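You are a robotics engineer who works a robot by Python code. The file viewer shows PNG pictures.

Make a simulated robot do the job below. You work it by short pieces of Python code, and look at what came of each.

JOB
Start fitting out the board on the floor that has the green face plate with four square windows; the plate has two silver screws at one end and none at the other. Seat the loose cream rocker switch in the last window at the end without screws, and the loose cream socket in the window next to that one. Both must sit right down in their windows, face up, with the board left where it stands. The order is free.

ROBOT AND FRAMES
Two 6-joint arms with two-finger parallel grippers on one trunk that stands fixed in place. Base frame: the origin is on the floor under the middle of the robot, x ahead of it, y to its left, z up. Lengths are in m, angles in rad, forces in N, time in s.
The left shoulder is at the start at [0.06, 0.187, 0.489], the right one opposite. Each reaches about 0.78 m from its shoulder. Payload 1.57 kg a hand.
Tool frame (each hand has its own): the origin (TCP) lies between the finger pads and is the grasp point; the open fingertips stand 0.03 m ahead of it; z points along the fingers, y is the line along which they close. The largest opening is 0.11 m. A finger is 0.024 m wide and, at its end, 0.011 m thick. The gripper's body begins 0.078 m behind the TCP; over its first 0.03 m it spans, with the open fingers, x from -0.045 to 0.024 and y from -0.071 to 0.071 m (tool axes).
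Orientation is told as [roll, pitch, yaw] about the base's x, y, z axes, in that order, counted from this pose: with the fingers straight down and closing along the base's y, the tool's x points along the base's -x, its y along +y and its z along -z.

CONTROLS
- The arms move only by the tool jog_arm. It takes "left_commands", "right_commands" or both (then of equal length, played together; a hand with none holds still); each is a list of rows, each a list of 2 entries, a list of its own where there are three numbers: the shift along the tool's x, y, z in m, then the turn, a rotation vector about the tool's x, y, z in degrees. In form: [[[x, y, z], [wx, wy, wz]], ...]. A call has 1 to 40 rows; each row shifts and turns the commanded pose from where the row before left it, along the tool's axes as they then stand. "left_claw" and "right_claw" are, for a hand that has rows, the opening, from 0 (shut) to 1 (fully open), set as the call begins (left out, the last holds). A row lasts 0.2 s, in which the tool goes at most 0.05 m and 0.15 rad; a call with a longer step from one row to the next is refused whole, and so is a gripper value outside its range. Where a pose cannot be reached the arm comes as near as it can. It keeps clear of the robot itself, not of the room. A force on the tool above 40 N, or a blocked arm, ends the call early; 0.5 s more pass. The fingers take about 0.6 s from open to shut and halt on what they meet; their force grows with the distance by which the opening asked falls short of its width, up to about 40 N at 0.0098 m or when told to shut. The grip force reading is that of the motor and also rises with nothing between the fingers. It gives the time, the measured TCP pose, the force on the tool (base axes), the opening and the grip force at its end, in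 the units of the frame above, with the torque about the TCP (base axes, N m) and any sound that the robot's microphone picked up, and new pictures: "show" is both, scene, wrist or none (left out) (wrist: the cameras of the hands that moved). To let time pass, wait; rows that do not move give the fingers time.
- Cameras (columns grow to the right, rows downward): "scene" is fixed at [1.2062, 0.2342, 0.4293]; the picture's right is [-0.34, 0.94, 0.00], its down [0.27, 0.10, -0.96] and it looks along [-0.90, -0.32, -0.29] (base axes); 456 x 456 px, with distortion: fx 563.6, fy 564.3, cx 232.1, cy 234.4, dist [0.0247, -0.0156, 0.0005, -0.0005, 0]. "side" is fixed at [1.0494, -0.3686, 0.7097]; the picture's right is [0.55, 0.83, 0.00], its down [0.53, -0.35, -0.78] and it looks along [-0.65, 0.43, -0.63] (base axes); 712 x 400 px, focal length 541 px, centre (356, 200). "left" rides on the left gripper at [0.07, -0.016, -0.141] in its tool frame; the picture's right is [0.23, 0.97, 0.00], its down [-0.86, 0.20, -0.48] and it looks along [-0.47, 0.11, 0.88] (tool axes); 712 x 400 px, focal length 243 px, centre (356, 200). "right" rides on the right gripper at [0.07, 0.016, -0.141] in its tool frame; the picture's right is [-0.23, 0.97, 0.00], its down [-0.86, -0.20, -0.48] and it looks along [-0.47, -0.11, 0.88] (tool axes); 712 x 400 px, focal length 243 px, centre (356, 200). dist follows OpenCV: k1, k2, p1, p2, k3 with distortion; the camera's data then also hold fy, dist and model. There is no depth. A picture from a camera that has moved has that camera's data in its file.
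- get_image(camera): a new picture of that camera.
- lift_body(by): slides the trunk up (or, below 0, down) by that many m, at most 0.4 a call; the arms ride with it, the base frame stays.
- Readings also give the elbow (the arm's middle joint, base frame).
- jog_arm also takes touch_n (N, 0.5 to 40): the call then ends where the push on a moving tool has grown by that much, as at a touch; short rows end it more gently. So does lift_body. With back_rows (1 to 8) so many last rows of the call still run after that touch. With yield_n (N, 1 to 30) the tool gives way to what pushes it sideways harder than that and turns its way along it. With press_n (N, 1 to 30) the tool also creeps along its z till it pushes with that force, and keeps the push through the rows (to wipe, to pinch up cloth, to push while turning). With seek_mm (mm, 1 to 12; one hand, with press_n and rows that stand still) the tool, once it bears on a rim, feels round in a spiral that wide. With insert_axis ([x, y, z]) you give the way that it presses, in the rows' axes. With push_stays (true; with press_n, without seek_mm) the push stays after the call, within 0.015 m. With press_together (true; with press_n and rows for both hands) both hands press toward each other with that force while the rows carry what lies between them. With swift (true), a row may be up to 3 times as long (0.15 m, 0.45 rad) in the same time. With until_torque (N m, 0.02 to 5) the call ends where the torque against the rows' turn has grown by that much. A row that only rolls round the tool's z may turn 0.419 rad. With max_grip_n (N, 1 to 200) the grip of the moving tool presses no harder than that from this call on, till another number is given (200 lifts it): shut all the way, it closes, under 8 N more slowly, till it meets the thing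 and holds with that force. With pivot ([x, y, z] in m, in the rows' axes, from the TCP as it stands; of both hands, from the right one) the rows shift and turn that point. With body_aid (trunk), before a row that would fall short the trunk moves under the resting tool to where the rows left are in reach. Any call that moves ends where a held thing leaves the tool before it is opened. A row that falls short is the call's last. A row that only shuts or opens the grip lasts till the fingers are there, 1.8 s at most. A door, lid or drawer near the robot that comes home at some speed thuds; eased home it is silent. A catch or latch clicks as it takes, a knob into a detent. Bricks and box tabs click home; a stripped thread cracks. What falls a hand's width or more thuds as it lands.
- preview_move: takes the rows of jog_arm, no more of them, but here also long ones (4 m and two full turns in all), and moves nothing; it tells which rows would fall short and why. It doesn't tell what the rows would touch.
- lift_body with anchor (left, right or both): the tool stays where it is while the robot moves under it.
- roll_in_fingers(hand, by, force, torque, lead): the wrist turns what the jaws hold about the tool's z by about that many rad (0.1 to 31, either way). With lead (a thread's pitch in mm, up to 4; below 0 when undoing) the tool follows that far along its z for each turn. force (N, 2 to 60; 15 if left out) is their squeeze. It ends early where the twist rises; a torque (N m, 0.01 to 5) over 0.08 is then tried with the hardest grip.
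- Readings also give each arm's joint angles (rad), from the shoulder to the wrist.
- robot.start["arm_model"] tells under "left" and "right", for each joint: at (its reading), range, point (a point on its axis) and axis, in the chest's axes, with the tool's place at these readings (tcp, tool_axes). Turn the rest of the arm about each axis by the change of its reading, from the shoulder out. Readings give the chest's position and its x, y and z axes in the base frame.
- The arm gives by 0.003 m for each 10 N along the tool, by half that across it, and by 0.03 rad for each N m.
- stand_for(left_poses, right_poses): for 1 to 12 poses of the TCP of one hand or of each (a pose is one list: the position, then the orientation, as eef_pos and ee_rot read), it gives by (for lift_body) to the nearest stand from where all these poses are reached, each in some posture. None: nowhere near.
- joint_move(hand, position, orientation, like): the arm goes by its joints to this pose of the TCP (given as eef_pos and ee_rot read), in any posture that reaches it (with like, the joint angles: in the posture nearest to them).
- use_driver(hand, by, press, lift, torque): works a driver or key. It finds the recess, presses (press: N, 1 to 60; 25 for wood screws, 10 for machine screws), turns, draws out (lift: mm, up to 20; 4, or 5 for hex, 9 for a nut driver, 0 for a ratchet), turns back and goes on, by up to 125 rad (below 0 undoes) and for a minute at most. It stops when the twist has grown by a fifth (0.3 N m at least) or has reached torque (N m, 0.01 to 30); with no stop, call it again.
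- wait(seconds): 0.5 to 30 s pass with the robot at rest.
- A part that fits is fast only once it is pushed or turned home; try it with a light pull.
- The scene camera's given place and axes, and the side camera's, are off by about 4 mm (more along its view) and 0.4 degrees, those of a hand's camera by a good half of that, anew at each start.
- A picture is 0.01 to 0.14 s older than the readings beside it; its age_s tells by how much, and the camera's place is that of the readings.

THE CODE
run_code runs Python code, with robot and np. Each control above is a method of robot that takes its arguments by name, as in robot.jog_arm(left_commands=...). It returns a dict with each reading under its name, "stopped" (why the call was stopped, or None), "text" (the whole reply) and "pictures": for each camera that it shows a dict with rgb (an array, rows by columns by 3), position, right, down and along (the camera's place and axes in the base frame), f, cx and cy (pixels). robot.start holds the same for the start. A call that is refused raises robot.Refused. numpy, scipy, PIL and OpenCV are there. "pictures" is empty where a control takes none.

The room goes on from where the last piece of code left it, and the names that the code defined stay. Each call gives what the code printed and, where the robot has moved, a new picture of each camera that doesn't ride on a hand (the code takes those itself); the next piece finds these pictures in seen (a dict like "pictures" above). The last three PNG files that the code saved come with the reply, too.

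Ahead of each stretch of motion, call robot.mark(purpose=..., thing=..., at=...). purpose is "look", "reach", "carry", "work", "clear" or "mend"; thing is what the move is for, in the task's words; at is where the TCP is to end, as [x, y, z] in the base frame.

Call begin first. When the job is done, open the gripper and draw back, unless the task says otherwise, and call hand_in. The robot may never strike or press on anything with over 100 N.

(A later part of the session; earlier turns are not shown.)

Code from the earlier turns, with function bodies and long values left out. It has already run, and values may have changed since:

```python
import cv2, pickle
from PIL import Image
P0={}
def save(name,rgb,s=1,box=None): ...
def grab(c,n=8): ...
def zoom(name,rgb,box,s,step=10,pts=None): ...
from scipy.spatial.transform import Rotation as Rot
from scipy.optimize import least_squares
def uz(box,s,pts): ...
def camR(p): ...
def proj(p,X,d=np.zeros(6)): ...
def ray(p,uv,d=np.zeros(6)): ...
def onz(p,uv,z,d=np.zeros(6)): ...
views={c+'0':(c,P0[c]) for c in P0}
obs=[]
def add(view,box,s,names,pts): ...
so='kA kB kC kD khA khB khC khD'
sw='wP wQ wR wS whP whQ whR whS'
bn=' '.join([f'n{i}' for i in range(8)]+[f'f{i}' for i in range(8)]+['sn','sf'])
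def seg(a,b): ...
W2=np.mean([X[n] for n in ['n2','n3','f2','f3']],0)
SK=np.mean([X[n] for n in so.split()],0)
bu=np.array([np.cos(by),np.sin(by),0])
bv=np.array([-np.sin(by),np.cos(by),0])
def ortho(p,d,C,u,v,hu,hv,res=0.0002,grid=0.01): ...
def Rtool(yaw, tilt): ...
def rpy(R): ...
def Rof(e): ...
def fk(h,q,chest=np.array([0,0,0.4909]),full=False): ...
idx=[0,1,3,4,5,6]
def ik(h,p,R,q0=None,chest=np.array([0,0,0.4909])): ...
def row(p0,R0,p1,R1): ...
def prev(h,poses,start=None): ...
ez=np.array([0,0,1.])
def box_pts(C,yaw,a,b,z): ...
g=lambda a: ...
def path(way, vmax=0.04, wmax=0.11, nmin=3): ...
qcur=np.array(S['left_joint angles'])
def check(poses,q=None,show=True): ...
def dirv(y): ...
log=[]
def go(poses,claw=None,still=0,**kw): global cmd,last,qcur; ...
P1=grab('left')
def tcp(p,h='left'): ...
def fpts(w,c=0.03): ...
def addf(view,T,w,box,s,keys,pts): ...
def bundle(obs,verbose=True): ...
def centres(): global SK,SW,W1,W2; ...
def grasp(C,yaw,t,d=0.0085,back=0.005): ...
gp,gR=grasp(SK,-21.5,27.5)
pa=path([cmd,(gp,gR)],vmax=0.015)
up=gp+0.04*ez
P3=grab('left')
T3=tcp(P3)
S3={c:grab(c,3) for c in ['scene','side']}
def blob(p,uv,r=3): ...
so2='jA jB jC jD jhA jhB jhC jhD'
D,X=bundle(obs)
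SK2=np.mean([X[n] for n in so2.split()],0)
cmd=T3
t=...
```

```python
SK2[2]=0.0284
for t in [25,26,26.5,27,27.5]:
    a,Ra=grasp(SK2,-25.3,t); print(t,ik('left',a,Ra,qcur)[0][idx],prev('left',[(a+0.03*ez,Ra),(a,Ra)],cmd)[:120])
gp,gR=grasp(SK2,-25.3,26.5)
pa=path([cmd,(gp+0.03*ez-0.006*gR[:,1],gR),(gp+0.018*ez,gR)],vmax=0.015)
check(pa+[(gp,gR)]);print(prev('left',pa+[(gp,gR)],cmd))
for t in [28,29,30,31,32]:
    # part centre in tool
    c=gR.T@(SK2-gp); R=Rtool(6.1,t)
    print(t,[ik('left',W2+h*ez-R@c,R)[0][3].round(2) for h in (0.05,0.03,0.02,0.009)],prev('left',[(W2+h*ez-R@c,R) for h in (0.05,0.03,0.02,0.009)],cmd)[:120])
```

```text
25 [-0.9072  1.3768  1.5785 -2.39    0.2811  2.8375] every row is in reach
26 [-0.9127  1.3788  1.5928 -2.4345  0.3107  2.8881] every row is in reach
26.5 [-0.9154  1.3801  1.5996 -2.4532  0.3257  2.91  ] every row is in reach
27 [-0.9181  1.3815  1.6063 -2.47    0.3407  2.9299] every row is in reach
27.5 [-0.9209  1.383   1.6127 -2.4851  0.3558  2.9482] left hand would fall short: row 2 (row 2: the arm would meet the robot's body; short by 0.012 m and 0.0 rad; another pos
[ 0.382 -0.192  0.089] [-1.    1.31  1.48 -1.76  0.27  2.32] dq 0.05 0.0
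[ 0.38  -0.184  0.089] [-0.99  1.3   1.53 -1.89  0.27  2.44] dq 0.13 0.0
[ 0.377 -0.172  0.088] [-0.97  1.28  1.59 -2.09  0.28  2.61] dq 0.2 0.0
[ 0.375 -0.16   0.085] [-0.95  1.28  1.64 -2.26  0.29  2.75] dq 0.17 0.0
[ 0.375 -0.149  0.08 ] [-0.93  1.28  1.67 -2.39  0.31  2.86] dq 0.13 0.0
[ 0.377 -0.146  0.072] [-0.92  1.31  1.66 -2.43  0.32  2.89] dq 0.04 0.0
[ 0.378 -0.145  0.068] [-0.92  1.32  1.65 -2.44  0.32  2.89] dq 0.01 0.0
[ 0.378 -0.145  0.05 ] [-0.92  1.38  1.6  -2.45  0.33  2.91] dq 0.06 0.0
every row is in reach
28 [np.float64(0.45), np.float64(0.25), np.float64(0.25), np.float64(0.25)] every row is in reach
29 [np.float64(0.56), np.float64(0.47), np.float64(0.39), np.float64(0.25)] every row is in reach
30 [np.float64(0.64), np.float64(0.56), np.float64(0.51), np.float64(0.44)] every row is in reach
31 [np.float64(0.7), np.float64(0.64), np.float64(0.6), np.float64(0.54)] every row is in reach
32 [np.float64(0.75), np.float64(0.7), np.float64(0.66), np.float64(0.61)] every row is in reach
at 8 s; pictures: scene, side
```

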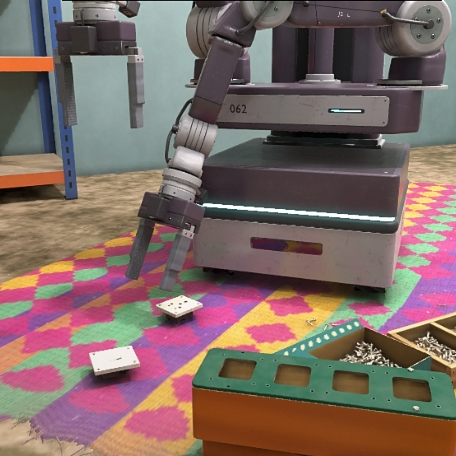

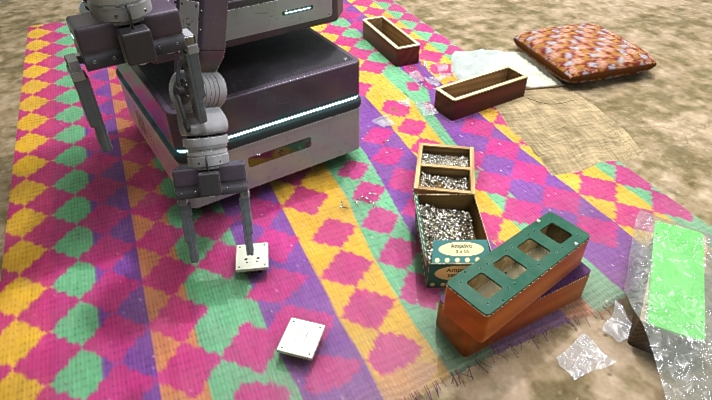

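```python
robot.mark(purpose='reach',thing='loose cream socket',at=[float(v) for v in gp])
go(pa)
def there(p,C,yaw):
    G=p['rgb'].astype(float)
    uv=proj(p,box_pts(C,yaw,0.036,0.048,0),D['left']).round().astype(int)
    v=G[uv[:,1],uv[:,0]]; print(v)
    return (v.min(1)>130).all() and ((v.max(1)-v.min(1))<50).all()
P4=grab('left',3)
if there(P4,SK2,-25.3):
    go([(gp+h*ez,gR) for h in [0.0135,0.009,0.0045,0]],still=1,touch_n=5)
P4=grab('left'); T4=tcp(P4); print(T4[0]-gp,np.degrees(rpy(T4[1])))
uv=proj(P4,np.array([X[n] for n in so2.split()]),D['left'])
zoom('b.png',P4['rgb'],(275,115,435,225),8,pts=uv)
S4={c:grab(c,3) for c in ['scene','side']}
zoom('a.png',g(S4['scene']['rgb']),(140,270,220,335),11)
zoom('c.png',S4['side']['rgb'],(210,220,290,290),11)
```

```text
time_s: 9.4
left_eef_pos: [0.377, -0.1462, 0.0696]
left_ee_rot: [-0.001, -0.466, -0.436]
left_ft_force: [0.2, 0.2, -0.5]
left_torque: [-0.01, 0.01, 0.0]
left_width: 0.0778
left_gripper_force: 0.1
left_joint angles: [-0.923, 1.323, 0.0, 1.651, -2.426, 0.328, 2.896]
left_elbow: [0.2332, -0.039, 0.5264]
left joints allow a turn about the tool's z of: [5.934, 0.0]
trunk travel left (down, up): [-0.017, 0.973]
chest position: [0.0008, -0.0006, 0.4907]
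chest axes: [[1.0, 0.0, -0.0005], [0.0, 1.0, 0.0006], [0.0005, -0.0006, 1.0]]
stopped None err [-0.0005 -0.0016  0.0012] [-0.1313 -0.1591  0.2934]
[[198. 197. 177.]
 [185. 183. 164.]
 [166. 165. 145.]
 [211. 210. 188.]]
time_s: 10.5
left_eef_pos: [0.3729, -0.1471, 0.0509]
left_ee_rot: [-0.001, -0.466, -0.436]
left_ft_force: [-0.4, -0.3, -0.3]
left_torque: [0.02, 0.01, -0.02]
left_width: 0.0778
left_gripper_force: 0.1
left_joint angles: [-0.93, 1.382, 0.0, 1.604, -2.438, 0.337, 2.916]
left_elbow: [0.2312, -0.0411, 0.5093]
left joints allow a turn about the tool's z of: [5.585, 0.0]
trunk travel left (down, up): [-0.017, 0.973]
chest position: [0.0008, -0.0006, 0.4907]
chest axes: [[1.0, 0.0, -0.0006], [0.0, 1.0, 0.0006], [0.0006, -0.0006, 1.0]]
stopped None err [-0.0046 -0.0025  0.0005] [-0.1313 -0.1591  0.2934]
[-0.004  -0.0028  0.0007] [  0.0727 -26.8373 -24.9307]
at 11 s; pictures: scene, side, b.png, a.png, c.png
```

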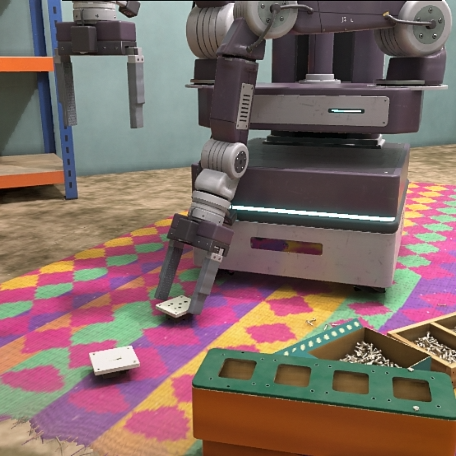

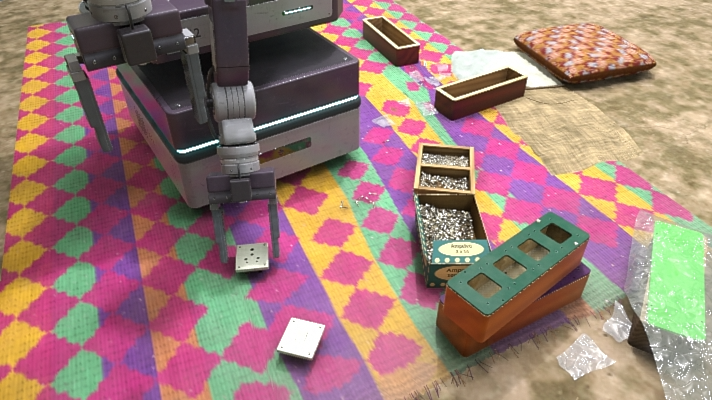

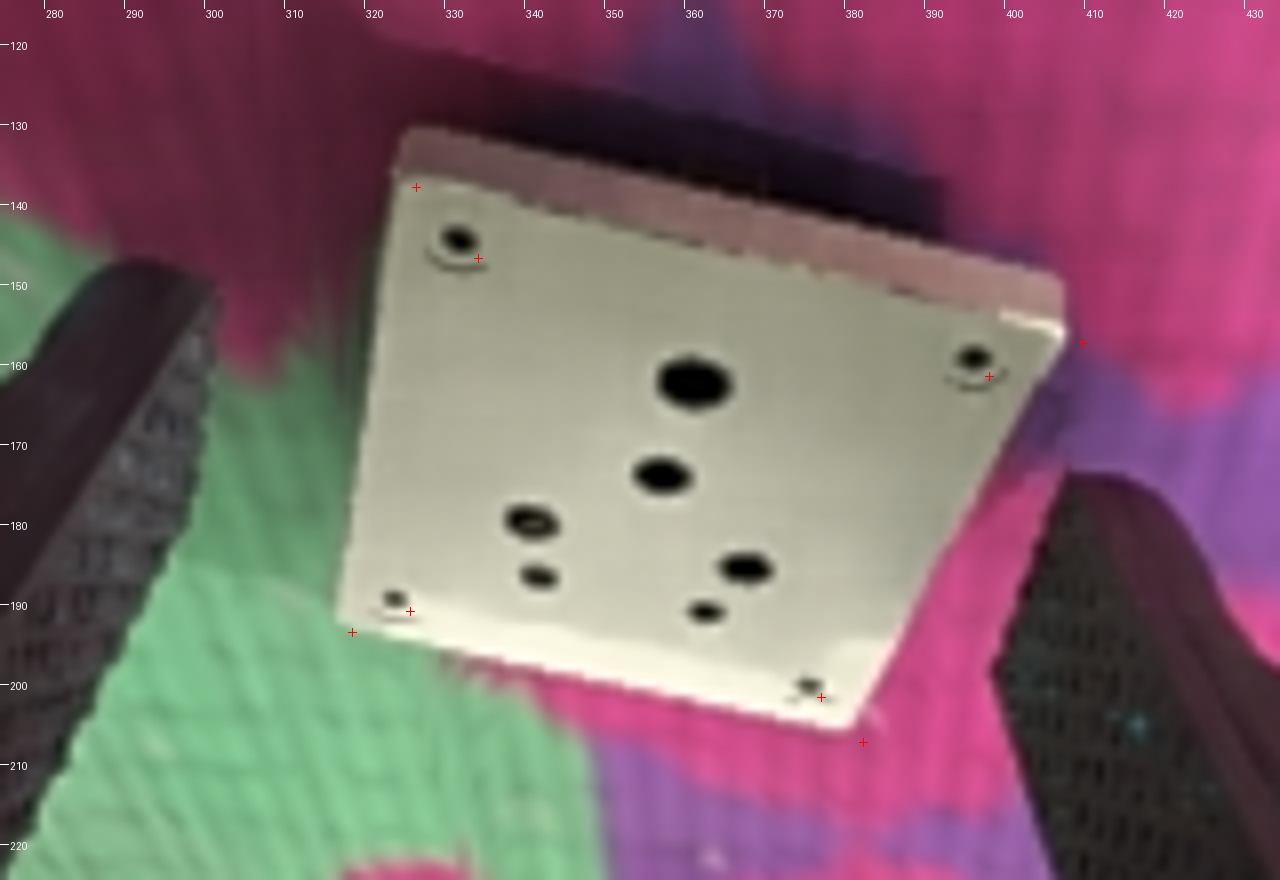

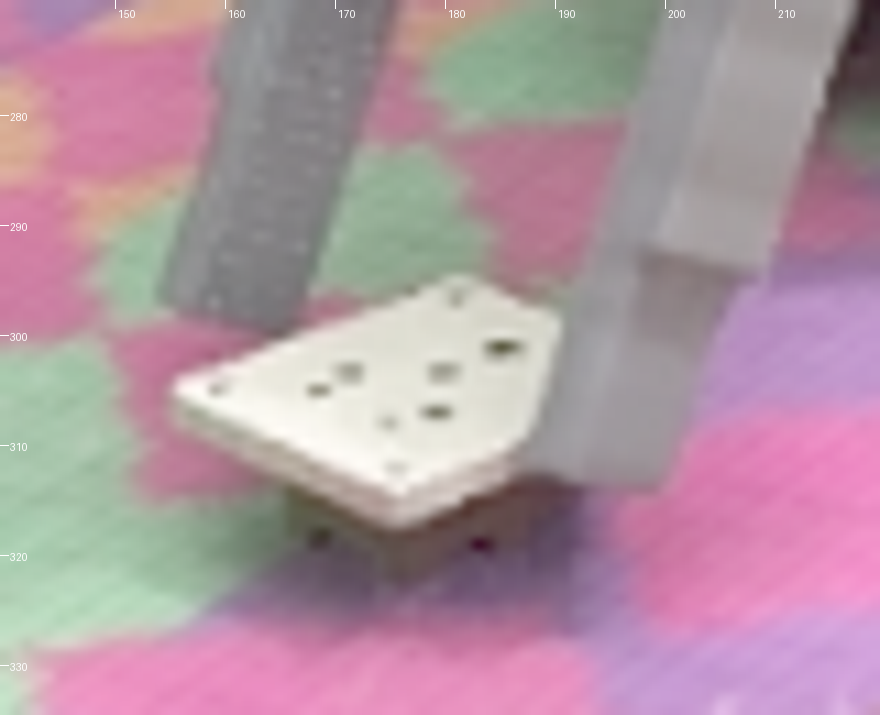

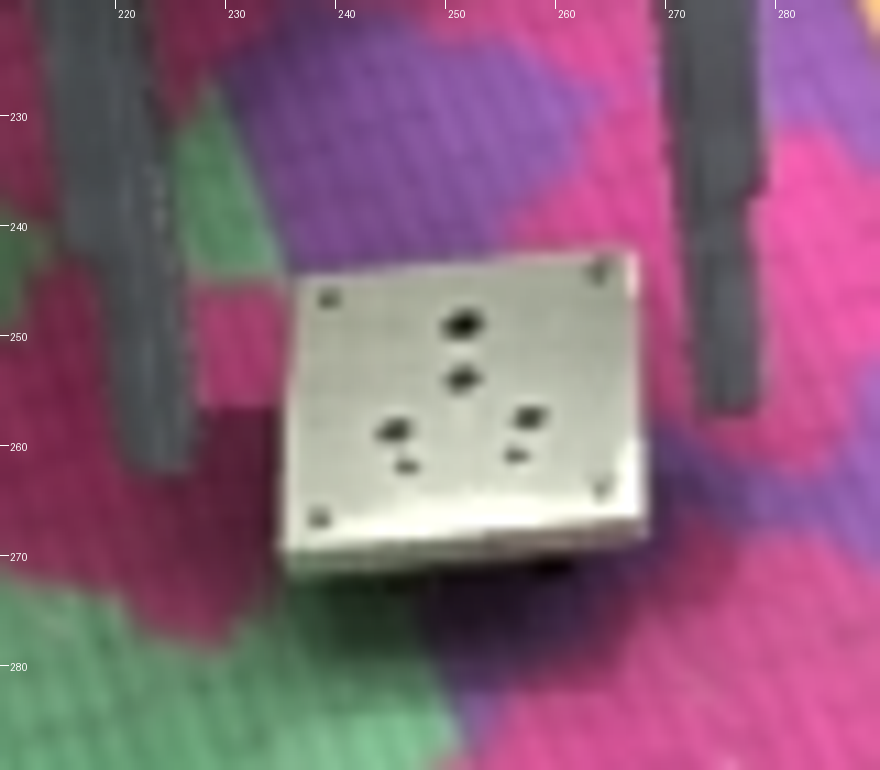

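```python
HM=np.array([[-.025,-.0217,0],[-.025,.0217,0],[.025,.0217,0],[.025,-.0217,0]])
CM=np.array([[-.031,-.0278,0],[-.031,.0278,0],[.031,.0278,0],[.031,-.0278,0]])
def pnp(p,M,uv,C0,yaw0,tilt_sig=0.003):
    def f(x):
        R=Rot.from_euler('xyz',x[3:]).as_matrix()
        return np.r_[((proj(p,x[:3]+M@R.T,D['left'])-uv)/0.3).ravel(),x[3:5]/tilt_sig]
    s=least_squares(f,np.r_[C0,0,0,np.radians(yaw0)],x_scale=0.001)
    print('pnp rms',np.sqrt(np.mean(s.fun**2))*0.3,s.x[:3],np.degrees(s.x[3:]))
    return s.x[:3],Rot.from_euler('xyz',s.x[3:]).as_matrix()
uv=np.array(uz((275,115),8,[(394,168),(1071,325),(852,732),(334,622)])+[blob(P4,q,2) for q in uz((275,115),8,[(459,239),(974,357),(810,685),(395,599)])])
C,Rp=pnp(P4,np.vstack([CM,HM]),uv,SK2,-25.3)
corner=T4[0]+T4[1]@[0.0112,0,0.0285]
print('corner in part frame',Rp.T@(corner-C), np.degrees(rpy(T4[1])))
for v,P,nn in [('left1',P1,so),('left3',P3,so2)]:
    u=np.array([[o[2] for o in obs if o[0]==v and o[1]==n][0] for n in nn.split()]); pnp(P,np.vstack([CM,HM]),u,SK2,-25)
for r in log: print(fk('left',r['left_joint angles'],np.array(r['chest position']))[0],r['left_eef_pos'])
```

```text
pnp rms 0.1608803573158418 [ 0.3836 -0.1492  0.0278] [  0.0507  -0.0289 -25.1644]
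corner in part frame [-0.0071 -0.0025 -0.0071] [  0.0727 -26.8373 -24.9307]
pnp rms 0.08966638425139288 [ 0.3904 -0.2027  0.0268] [ -0.0069   0.0364 -21.7477]
pnp rms 0.2832182767913691 [ 0.3862 -0.1475  0.0267] [  0.1152  -0.1311 -25.2914]
[ 0.3801 -0.2017  0.0954] [0.38, -0.2012, 0.0962]
[ 0.3835 -0.1982  0.0547] [0.3824, -0.1978, 0.0581]
[ 0.3828 -0.197   0.0881] [0.3821, -0.1961, 0.089]
[ 0.3773 -0.1463  0.0675] [0.377, -0.1462, 0.0696]
[ 0.3745 -0.1468  0.0497] [0.3729, -0.1471, 0.0509]
at 11 s; pictures: none, as the robot has not moved
```

```python
cmd=T4
gp=T4[0]+Rp@[0.001,0.0022,-0.0013]; gR=T4[1]
robot.mark(purpose='reach',thing='loose cream socket',at=[float(v) for v in gp])
go([(gp,gR)],claw=0,still=6,max_grip_n=30)
P5=grab('left'); T5=tcp(P5); print(T5[0]-gp,np.degrees(rpy(T5[1])))
zoom('b.png',P5['rgb'],(275,115,435,225),8)
S5={c:grab(c,3) for c in ['scene','side']}
zoom('a.png',g(S5['scene']['rgb']),(140,270,220,335),11)
```

```text
time_s: 12.3
left_eef_pos: [0.3756, -0.1449, 0.0507]
left_ee_rot: [0.004, -0.463, -0.437]
left_ft_force: [-0.3, 0.1, -0.5]
left_mean force: [0.34, -0.21, 0.05]
left_torque: [-0.02, 0.0, 0.03]
left_width: 0.0546
left_gripper_force: 27.2
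left_joint angles: [-0.925, 1.386, 0.0, 1.599, -2.436, 0.332, 2.906]
left_elbow: [0.2315, -0.0416, 0.5114]
left joints allow a turn about the tool's z of: [5.76, 0.0]
trunk travel left (down, up): [-0.017, 0.973]
chest position: [0.0008, -0.0006, 0.4907]
chest axes: [[1.0, 0.0, -0.0006], [0.0, 1.0, 0.0006], [0.0006, -0.0006, 1.0]]
stopped None err [0.0003 0.0008 0.0009] [ 0.2574  0.2213 -0.0373]
[ 0.0003  0.0012 -0.0006] [  0.1406 -26.6023 -25.0179]
at 12 s; pictures: scene, side, b.png, a.png
```

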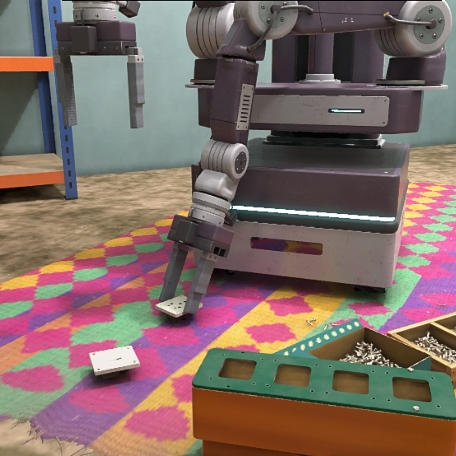

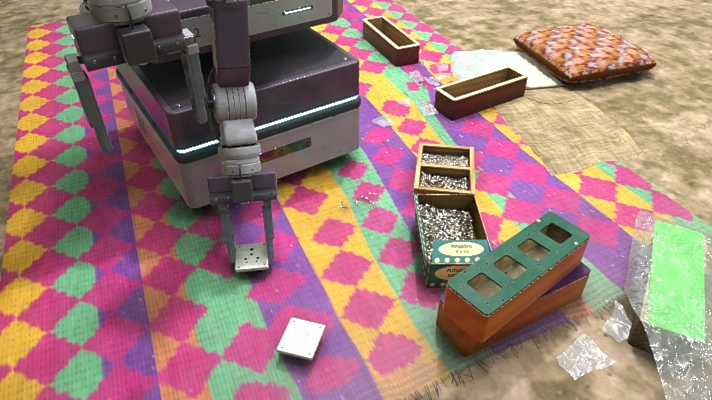

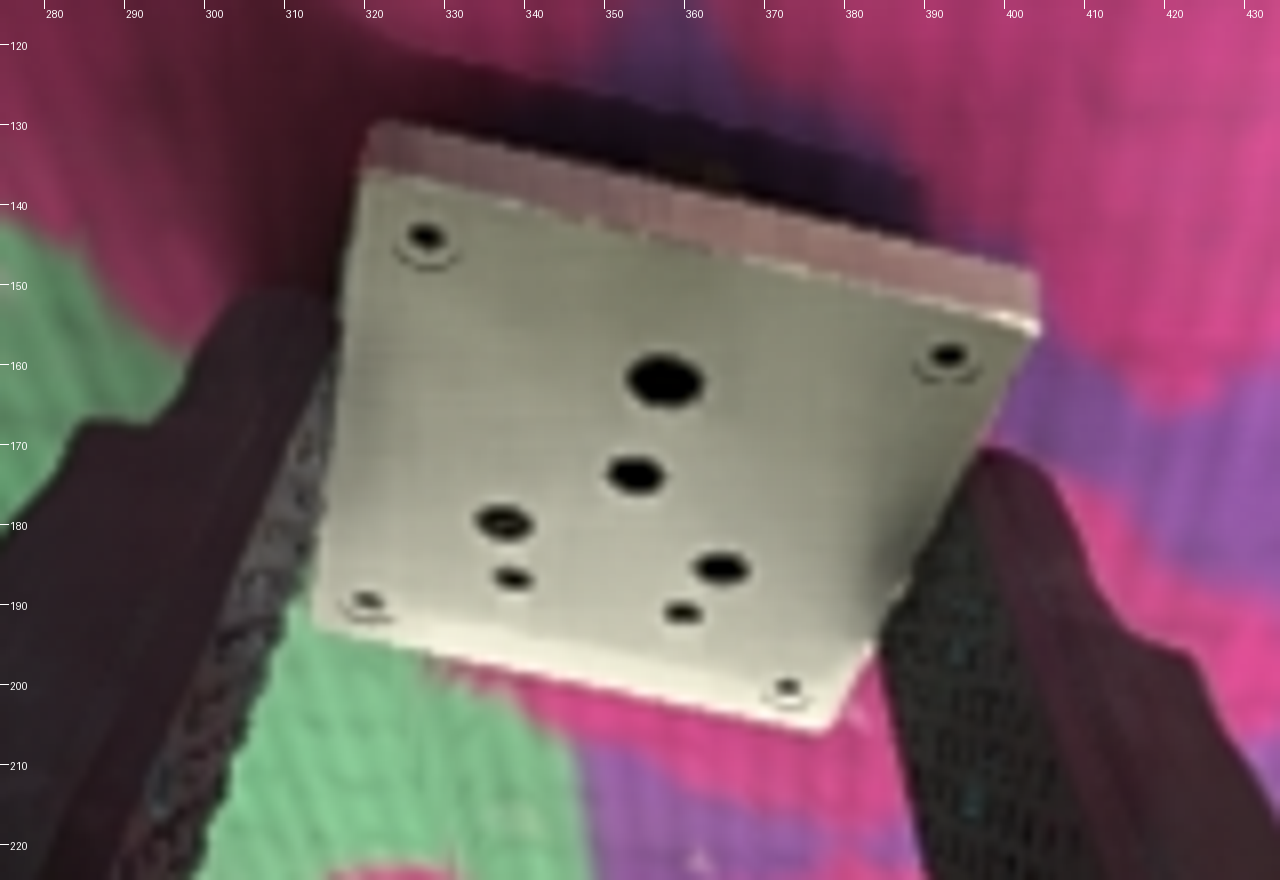

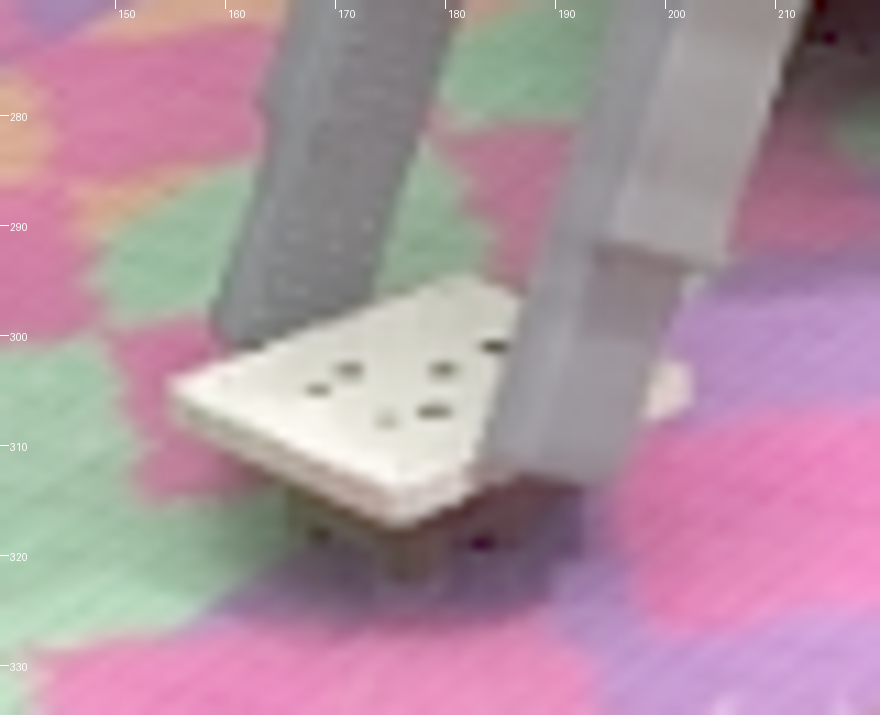

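```python
uv5=np.array(uz((275,115),8,[(362,165),(1045,323),(830,734),(306,624)])+[blob(P5,q,2) for q in uz((275,115),8,[(426,236),(947,355),(788,686),(367,600)])])
C,Rp=pnp(P5,np.vstack([CM,HM]),uv5,SK2,-25.3)
cT=T5[1].T@(C-T5[0]); RT=T5[1].T@Rp; print(cT, Rp.T@(T5[0]+T5[1]@[0.0112,0,0.0285]-C))
def at(C,yaw,t):
    R=Rtool(yaw,t); return C-R@cT,R
hov=at(W2+0.045*ez,6.1,29.5)
way=[cmd,(cmd[0]+[0.012,0,0.03],Rtool(-24,26.5)),(np.array([0.53,-0.07,0.155]),Rtool(-3,27)),(np.array([0.655,0.06,0.212]),Rtool(6,29)),hov]
pa=path(way,vmax=0.025)
check(pa);print(len(pa),prev('left',pa,cmd))
```

```text
pnp rms 0.20301487163292023 [ 0.384  -0.1485  0.027 ] [  0.0026  -0.0006 -25.2821]
[ 0.0017 -0.      0.0239] [-0.0064  0.     -0.0083]
[ 0.378 -0.146  0.058] [-0.92  1.36  1.62 -2.42  0.33  2.89] dq 0.03 0.0
[ 0.383 -0.146  0.073] [-0.91  1.31  1.64 -2.38  0.3   2.84] dq 0.05 0.0
[ 0.398 -0.144  0.092] [-0.88  1.26  1.64 -2.25  0.27  2.71] dq 0.13 0.0
[ 0.417 -0.138  0.106] [-0.85  1.23  1.62 -2.08  0.25  2.54] dq 0.17 0.0
[ 0.437 -0.128  0.116] [-0.81  1.21  1.6  -1.88  0.23  2.35] dq 0.2 0.0
[ 0.457 -0.117  0.125] [-0.77  1.2   1.56 -1.67  0.23  2.16] dq 0.21 0.0
[ 0.476 -0.106  0.133] [-0.72  1.19  1.52 -1.47  0.24  1.96] dq 0.2 0.0
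[ 0.496 -0.093  0.141] [-0.68  1.19  1.48 -1.28  0.25  1.78] dq 0.19 0.0
[ 0.515 -0.08   0.148] [-0.64  1.18  1.43 -1.12  0.27  1.62] dq 0.16 0.0
[ 0.534 -0.067  0.157] [-0.6   1.18  1.39 -0.99  0.29  1.47] dq 0.15 0.0
[ 0.551 -0.053  0.166] [-0.56  1.18  1.35 -0.88  0.31  1.35] dq 0.13 0.0
[ 0.568 -0.038  0.176] [-0.52  1.17  1.31 -0.79  0.33  1.24] dq 0.11 0.0
[ 0.584 -0.023  0.185] [-0.48  1.17  1.27 -0.71  0.36  1.15] dq 0.09 0.0
[ 0.6   -0.006  0.194] [-0.44  1.17  1.23 -0.65  0.38  1.06] dq 0.09 0.0
[0.615 0.011 0.202] [-0.4   1.17  1.18 -0.59  0.4   0.98] dq 0.09 0.0
[0.63  0.029 0.208] [-0.36  1.18  1.13 -0.53  0.43  0.89] dq 0.09 0.0
[0.645 0.048 0.211] [-0.31  1.21  1.06 -0.47  0.45  0.79] dq 0.09 0.0
[0.66  0.067 0.212] [-0.27  1.24  0.98 -0.4   0.47  0.69] dq 0.1 0.0
[0.674 0.087 0.208] [-0.22  1.29  0.89 -0.34  0.5   0.59] dq 0.1 0.0
[0.687 0.106 0.202] [-0.18  1.35  0.77 -0.28  0.54  0.49] dq 0.12 0.0
[0.695 0.119 0.197] [-0.16  1.41  0.67 -0.24  0.57  0.43] dq 0.1 0.0
[0.699 0.126 0.194] [-0.14  1.44  0.61 -0.22  0.6   0.4 ] dq 0.06 0.0
22 every row is in reach
at 12 s; pictures: scene, side
```

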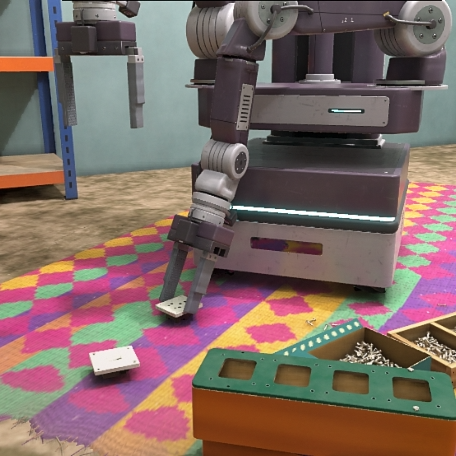

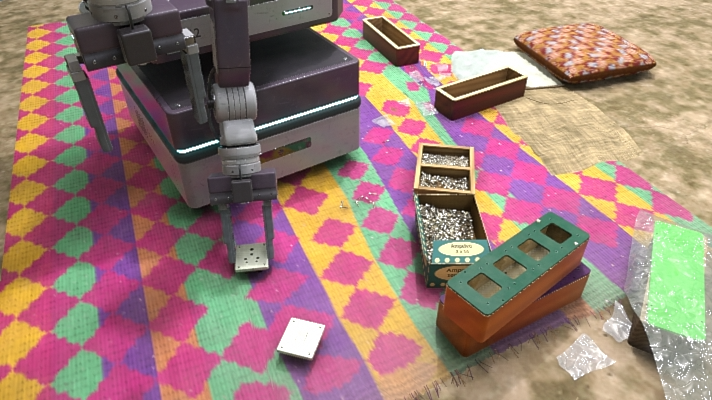

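```python
robot.mark(purpose='carry',thing='loose cream socket',at=[float(v) for v in at(W2+0.009*ez,6.1,29.5)[0]])
go(pa,still=2)
P6=grab('left'); T6=tcp(P6); print(T6[0]-hov[0],np.degrees(rpy(T6[1])))
S6={c:grab(c,3) for c in ['scene','side']}
BP=np.array([X[n] for n in bn.split()])
zoom('b.png',g(P6['rgb']),(230,70,510,240),5,pts=np.vstack([proj(P6,BP,D['left']),uv5]))
zoom('a.png',g(S6['scene']['rgb']),(230,300,360,405),9,pts=proj(S6['scene'],BP,D['scene']))
zoom('c.png',g(S6['side']['rgb']),(460,200,580,305),9,pts=proj(S6['side'],BP,D['side']))
```

```text
time_s: 17.2
left_eef_pos: [0.7007, 0.1266, 0.1907]
left_ee_rot: [0.004, -0.513, 0.101]
left_ft_force: [0.4, 0.1, -0.1]
left_mean force: [0.58, 0.07, -0.13]
left_torque: [-0.01, -0.01, -0.01]
left_width: 0.0546
left_gripper_force: 27.6
left_joint angles: [-0.138, 1.47, 0.0, 0.565, -0.208, 0.616, 0.38]
left_elbow: [0.3444, 0.1478, 0.4816]
left joints allow a turn about the tool's z of: [3.316, -2.618]
trunk travel left (down, up): [-0.017, 0.973]
chest position: [0.001, -0.0004, 0.4907]
chest axes: [[1.0, 0.0, -0.001], [0.0, 1.0, 0.0002], [0.001, -0.0002, 1.0]]
stopped None err [ 0.0017  0.0007 -0.0036] [ 0.1874  0.1274 -0.2005]
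[ 0.0037  0.0014 -0.0032] [  0.278  -29.4037   5.6552]
at 17 s; pictures: scene, side, b.png, a.png, c.png
```

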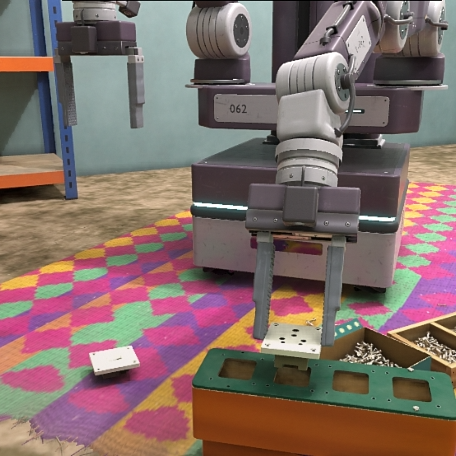

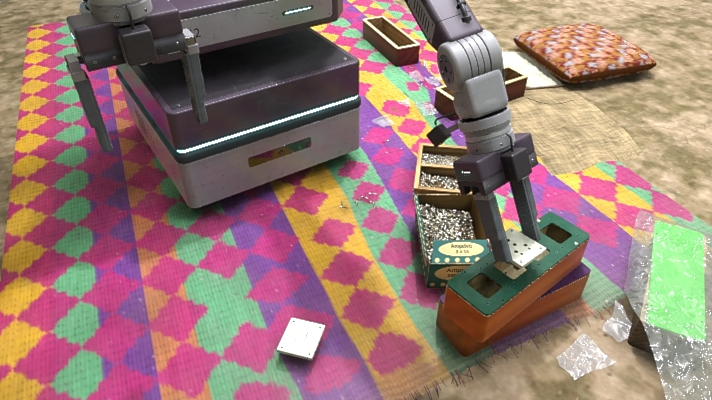

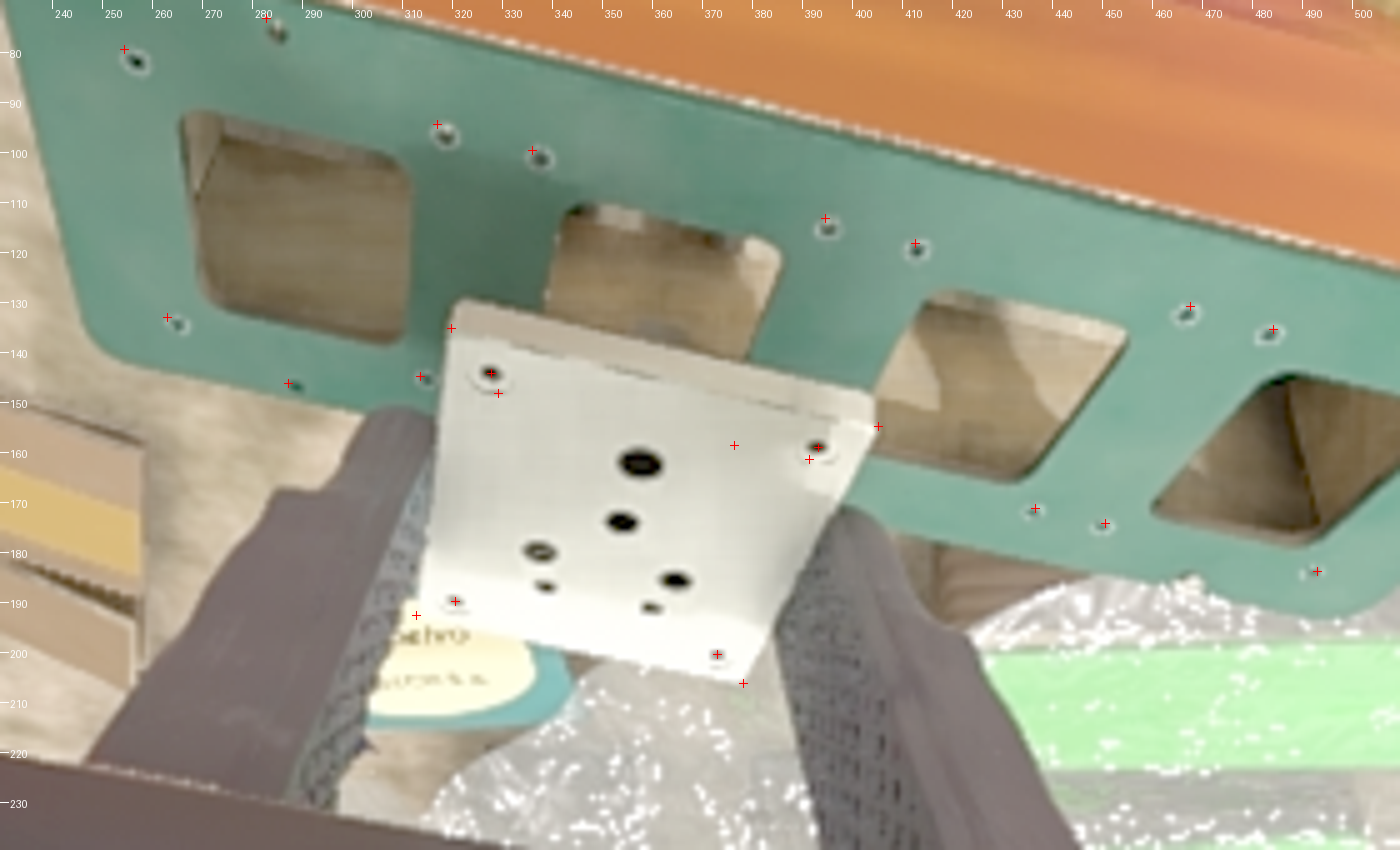

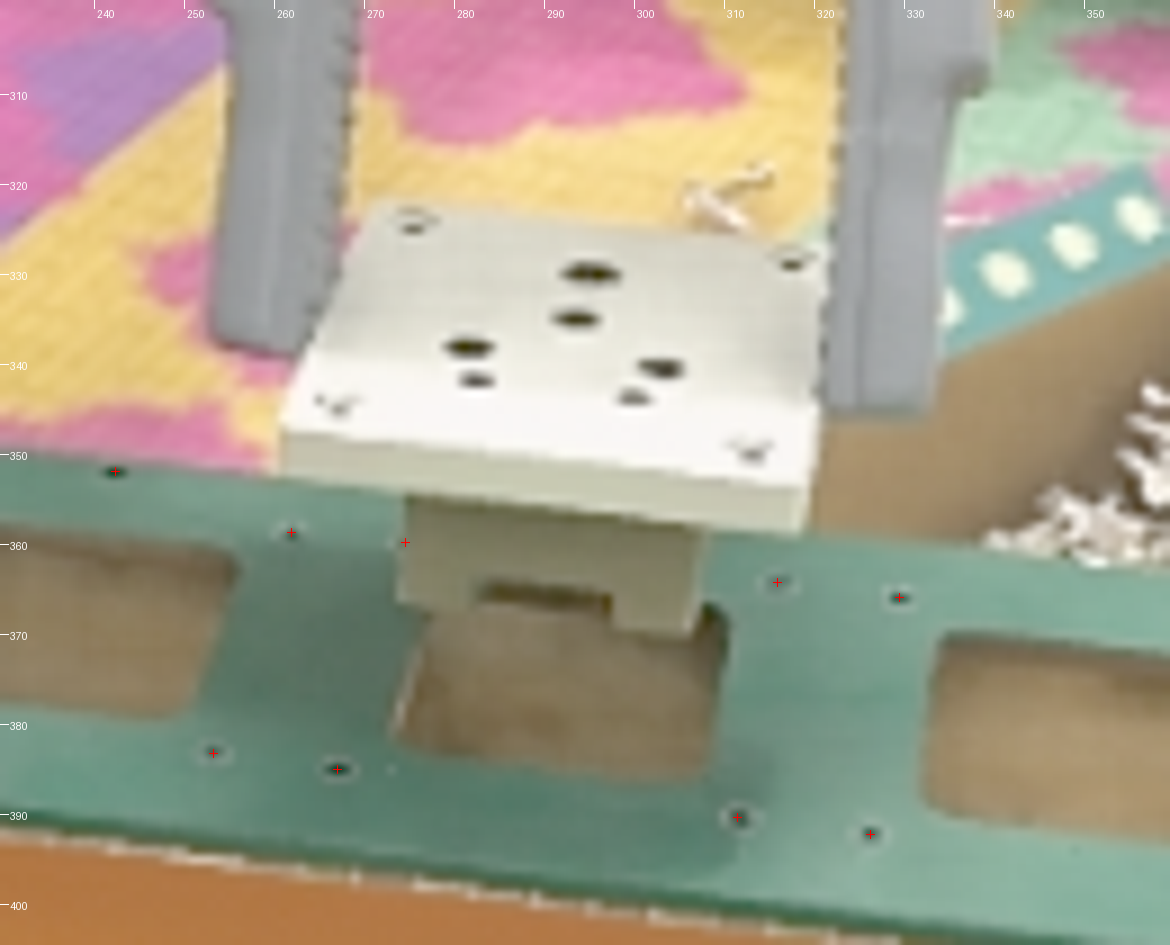

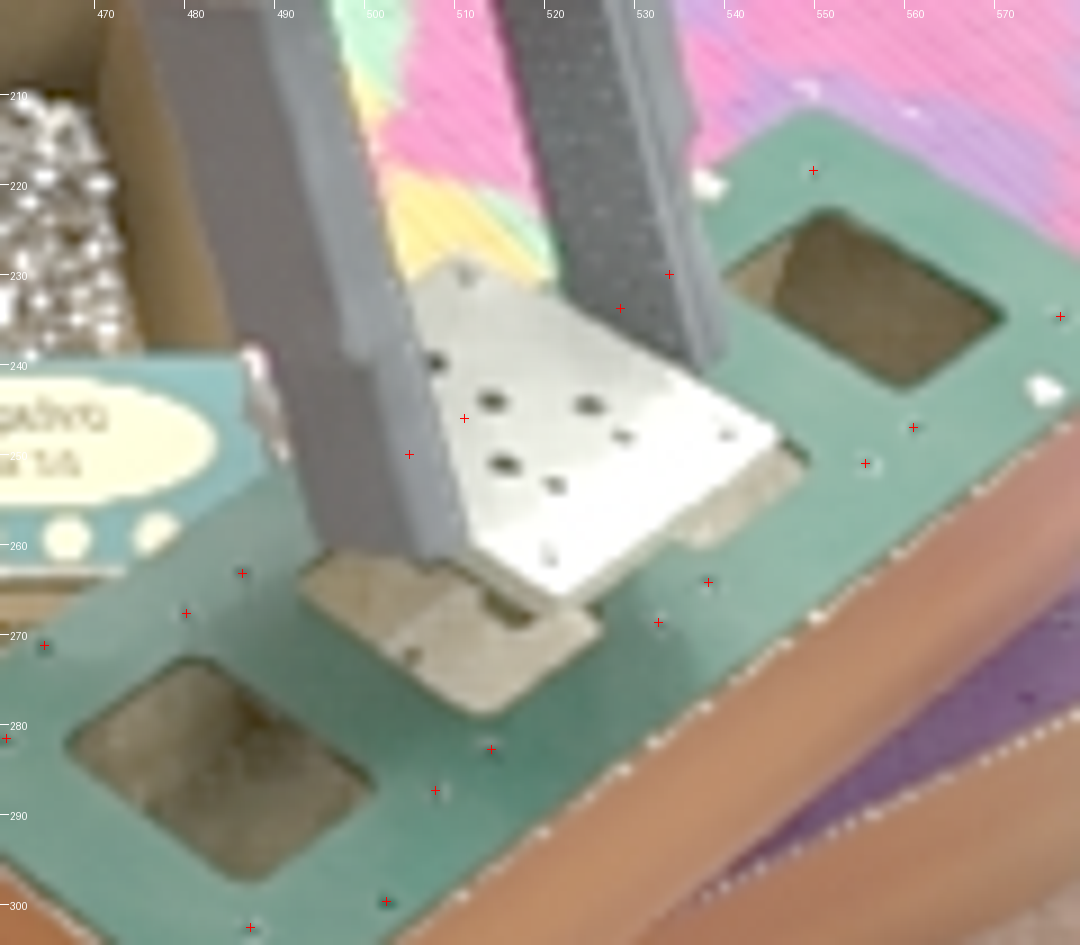

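```python
pitch=0.0574
print([ ((X[f'n{i}']+X[f'f{i}'])/2-W2)@bv for i in range(8)])
BM={}
for i in range(8):
    y=(i//2-1)*pitch+(-0.0217 if i%2==0 else 0.0217)
    BM[f'n{i}']=np.array([-0.025,y,0]);BM[f'f{i}']=np.array([0.025,y,0])
nn='n0 n1 n2 n3 n4 n5 n6 f0 f1 f5 f6'.split()
u6=np.array([blob(P6,q,2) for q in uz((230,70),5,[(136,62),(445,137),(540,160),(828,230),(917,249),(1185,315),(1269,334),(178,325),(426,379),(1033,511),(1102,526)])])
Cb,Rb=pnp(P6,np.array([BM[n] for n in nn]),u6,W2,6.1)
Cp=T6[0]+T6[1]@cT; Rp=T6[1]@RT
print('hand cam: part in board',Rb.T@(Cp-Cb),Rot.from_matrix(Rb.T@Rp).as_euler('xyz',degrees=True))
def fit_fixed(dat,C0,yaw0):
    def f(x):
        R=Rot.from_euler('xyz',x[3:]).as_matrix()
        return np.concatenate([(proj(P0[c],x[:3]+M@R.T,D[c])-np.array(u)).ravel() for c,M,u in dat])
    s=least_squares(f,np.r_[C0,0,0,np.radians(yaw0)],x_scale=0.001); print('rms',np.sqrt(np.mean(s.fun**2)))
    return s.x[:3],Rot.from_euler('xyz',s.x[3:]).as_matrix()
Cf,Rf=fit_fixed([('scene',np.vstack([HM,CM[[0,2,3]]]),uz((230,300),9,[(414,226),(792,262),(751,453),(339,406),(372,197),(811,487),(279,426)])),('side',np.vstack([HM[1:],CM[1:]]),uz((460,200),9,[(466,277),(727,433),(549,556),(455,252),(780,434),(560,598)]))],Cp,6)
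RB=np.c_[bu,bv,ez]
print('fixed cams: part in board',RB.T@(Cf-W2),Rot.from_matrix(RB.T@Rf).as_euler('xyz',degrees=True))
ps=dict(S6['scene']);ps['rgb']=g(ps['rgb'])
Image.fromarray(ortho(ps,D['scene'],Cf+Rf@[0.018,0,-0.015],-Rf[:,2],Rf[:,1],0.02,0.035,res=0.00005,grid=0.005)).save('a.png')
ph=dict(P6);ph['rgb']=g(ph['rgb'])
Image.fromarray(ortho(ph,D['left'],Cb,Rb[:,0],Rb[:,1],0.04,0.09,res=0.000125,grid=0.005)).save('b.png')
```

```text
[np.float64(-0.07920426092007624), np.float64(-0.03550737871330328), np.float64(-0.02175474478177367), np.float64(0.021754744781773642), np.float64(0.03579201058767048), np.float64(0.07955623437309454), np.float64(0.09336567123561398), np.float64(0.13700472060333674)]
pnp rms 0.246964708650759 [0.7111 0.1283 0.1265] [-0.0272  0.1771  5.9614]
hand cam: part in board [ 0.0016 -0.0001  0.0429] [ 0.1642 -2.9783 -0.5106]
rms 0.2827352153567197
fixed cams: part in board [0.0013 0.0002 0.0429] [-0.5159 -2.9561 -0.1374]
at 17 s; pictures: a.png, b.png
```

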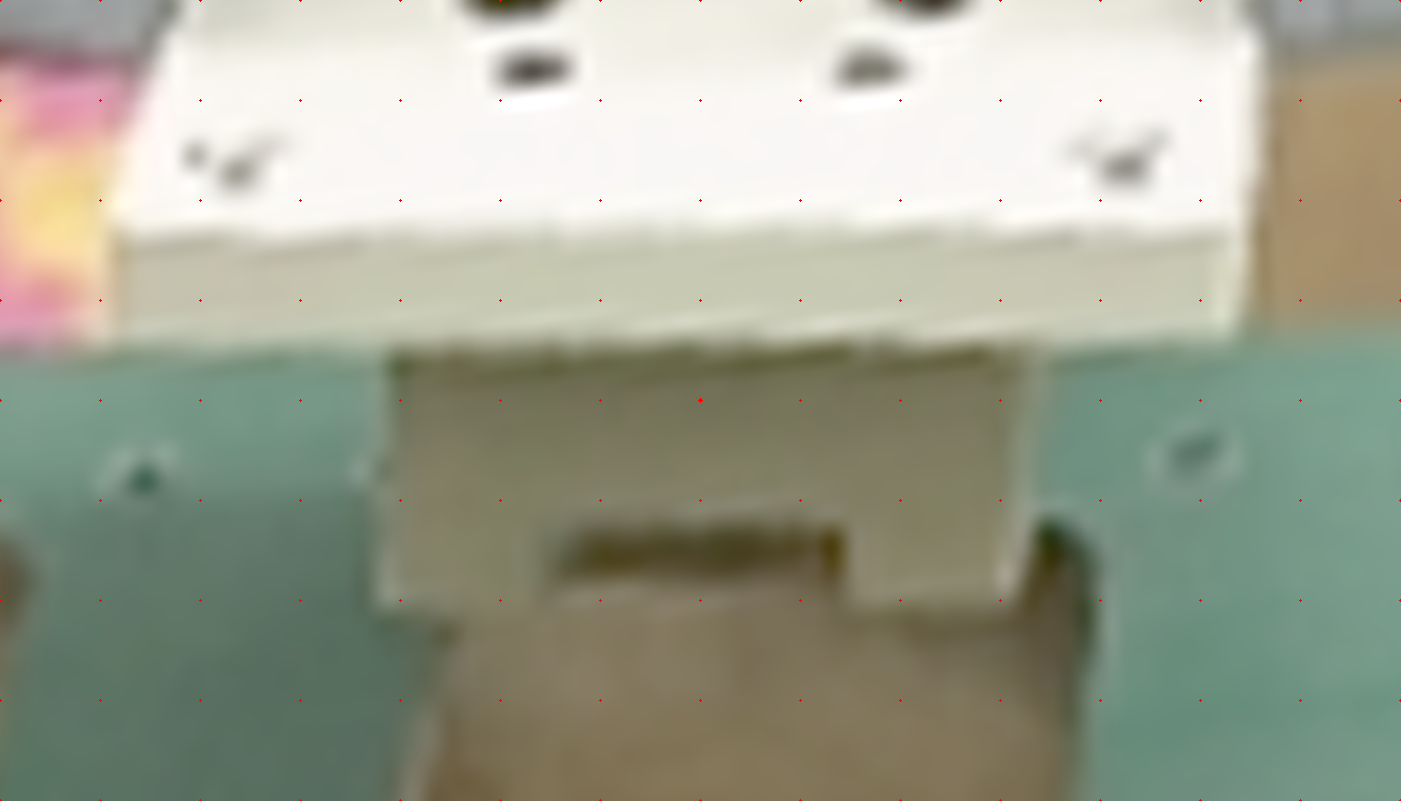

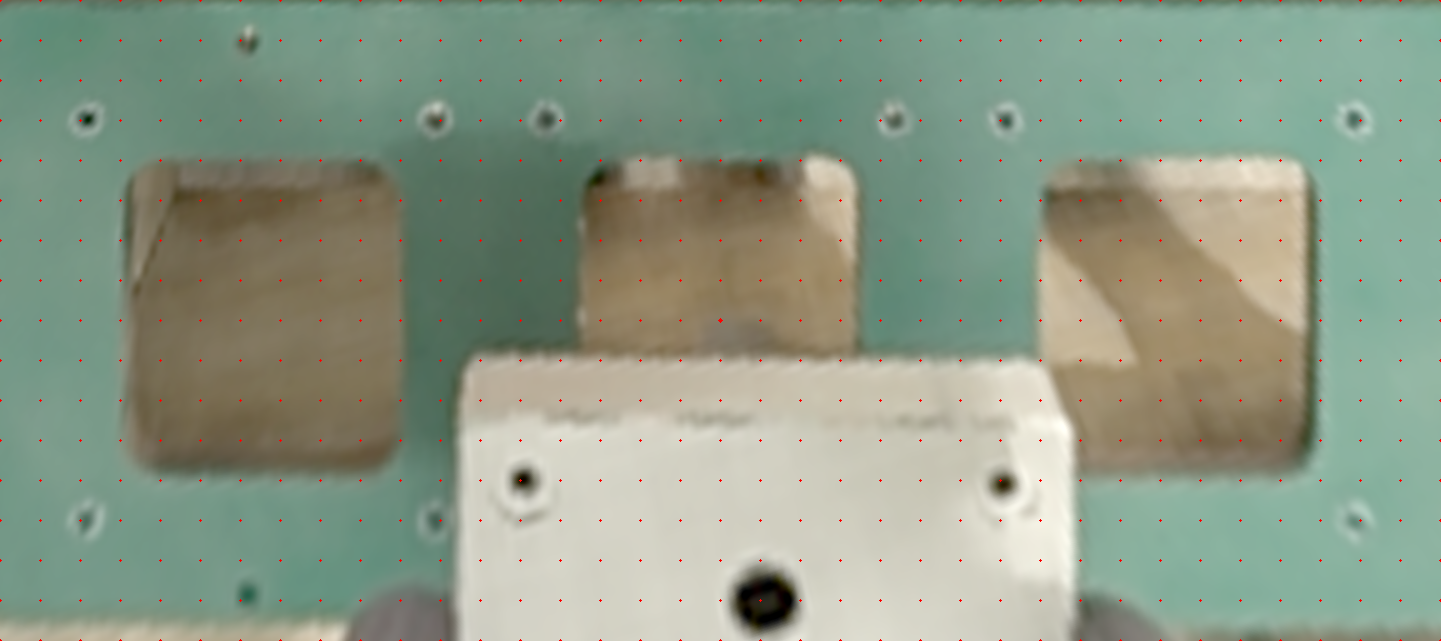

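```python
def board_rel(names,n=6):
    global Cb,Rb,Pk,Tk
    Pk=grab('left',n); Tk=tcp(Pk)
    M=np.array([BM[k] for k in names]); pred=proj(Pk,Cb+M@Rb.T,D['left'])
    G=Pk['rgb'].astype(np.float32).mean(2); L=(cv2.GaussianBlur(G,(0,0),1.8)-cv2.GaussianBlur(G,(0,0),0.8))/cv2.GaussianBlur(G,(0,0),3)
    best=max(((np.clip(L[(pred[:,1]+dy).round().astype(int),(pred[:,0]+dx).round().astype(int)],-.1,.12).sum(),dx,dy) for dx in np.arange(-6,6.1,.5) for dy in np.arange(-6,6.1,.5)))
    u=np.array([blob(Pk,q+best[1:],2) for q in pred])
    Cb,Rb=pnp(Pk,M,u,Cb,6.0)
    rel=Rb.T@(Tk[0]+Tk[1]@cT-Cb); e=Rot.from_matrix(Rb.T@Tk[1]@RT).as_euler('xyz',degrees=True)
    print('shift',best,'part in board',rel,e,'body foot',Rb.T@(Tk[0]+Tk[1]@(cT+RT@[0,0,-0.0255])-Cb))
    zoom('b.png',g(Pk['rgb']),(210,80,510,240),5,pts=u)
    return rel,e
def target(u,v,h,lean):
    Rp=Rb@Rot.from_euler('y',-lean,degrees=True).as_matrix(); R=Rp@RT.T
    return Cb+Rb@[u,v,h]-R@cT,R
cmd=T6
tg=target(-0.0012,0.0002,0.030,2.6)
pa=path([cmd,tg],vmax=0.008); check(pa+[target(-0.0004,0.0002,0.009,2.6)]); print(prev('left',pa+[target(-0.0004,0.0002,0.009,2.6)],cmd))
go(pa,still=1,touch_n=4)
rel,e=board_rel('n0 n1 n2 n3 n4 n5 n6 f0 f5 f6'.split())
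S7={c:grab(c,3) for c in ['scene','side']}
zoom('a.png',g(S7['scene']['rgb']),(230,300,360,405),9)
```

```text
[0.702 0.127 0.189] [-0.14  1.5   0.51 -0.2   0.65  0.37] dq 0.06 0.0
[0.701 0.127 0.185] [-0.14  1.51  0.5  -0.2   0.65  0.37] dq 0.01 0.0
[0.7   0.127 0.18 ] [-0.14  1.52  0.49 -0.2   0.65  0.38] dq 0.01 0.0
[0.7   0.127 0.178] [-0.14  1.53  0.49 -0.2   0.65  0.38] dq 0.01 0.0
[0.701 0.127 0.157] [-0.14  1.68  0.25 -0.18  0.73  0.35] dq 0.24 0.0009
left hand would fall short: row 5 (row 5: the arm is stretched; short by 0.005 m and 0.0 rad; another posture of the arm reaches the last pose; with body_aid the robot looks for a place from which the rows are in reach)
time_s: 18.4
left_eef_pos: [0.6991, 0.1275, 0.177]
left_ee_rot: [0.001, -0.502, 0.11]
left_ft_force: [0.4, -0.5, -0.5]
left_torque: [-0.01, 0.04, -0.02]
left_width: 0.0546
left_gripper_force: 26.9
left_joint angles: [-0.14, 1.534, 0.0, 0.476, -0.201, 0.651, 0.38]
left_elbow: [0.3462, 0.1472, 0.4653]
left joints allow a turn about the tool's z of: [3.316, -2.618]
trunk travel left (down, up): [-0.017, 0.973]
chest position: [0.001, -0.0004, 0.4907]
chest axes: [[1.0, 0.0, -0.0011], [0.0, 1.0, 0.0002], [0.0011, -0.0002, 1.0]]
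stopped None err [-0.0009  0.0002 -0.0012] [-0.0604  0.2569  0.0368]
pnp rms 0.13231719742623937 [0.7088 0.1291 0.1257] [-0.0172  0.079   6.0273]
shift (np.float32(1.069859), np.float64(2.0), np.float64(-2.0)) part in board [ 0.0001 -0.0004  0.0288] [ 0.0225 -2.2764  0.0276] body foot [ 0.0011 -0.0004  0.0033]
at 18 s; pictures: scene, side, b.png, a.png
```

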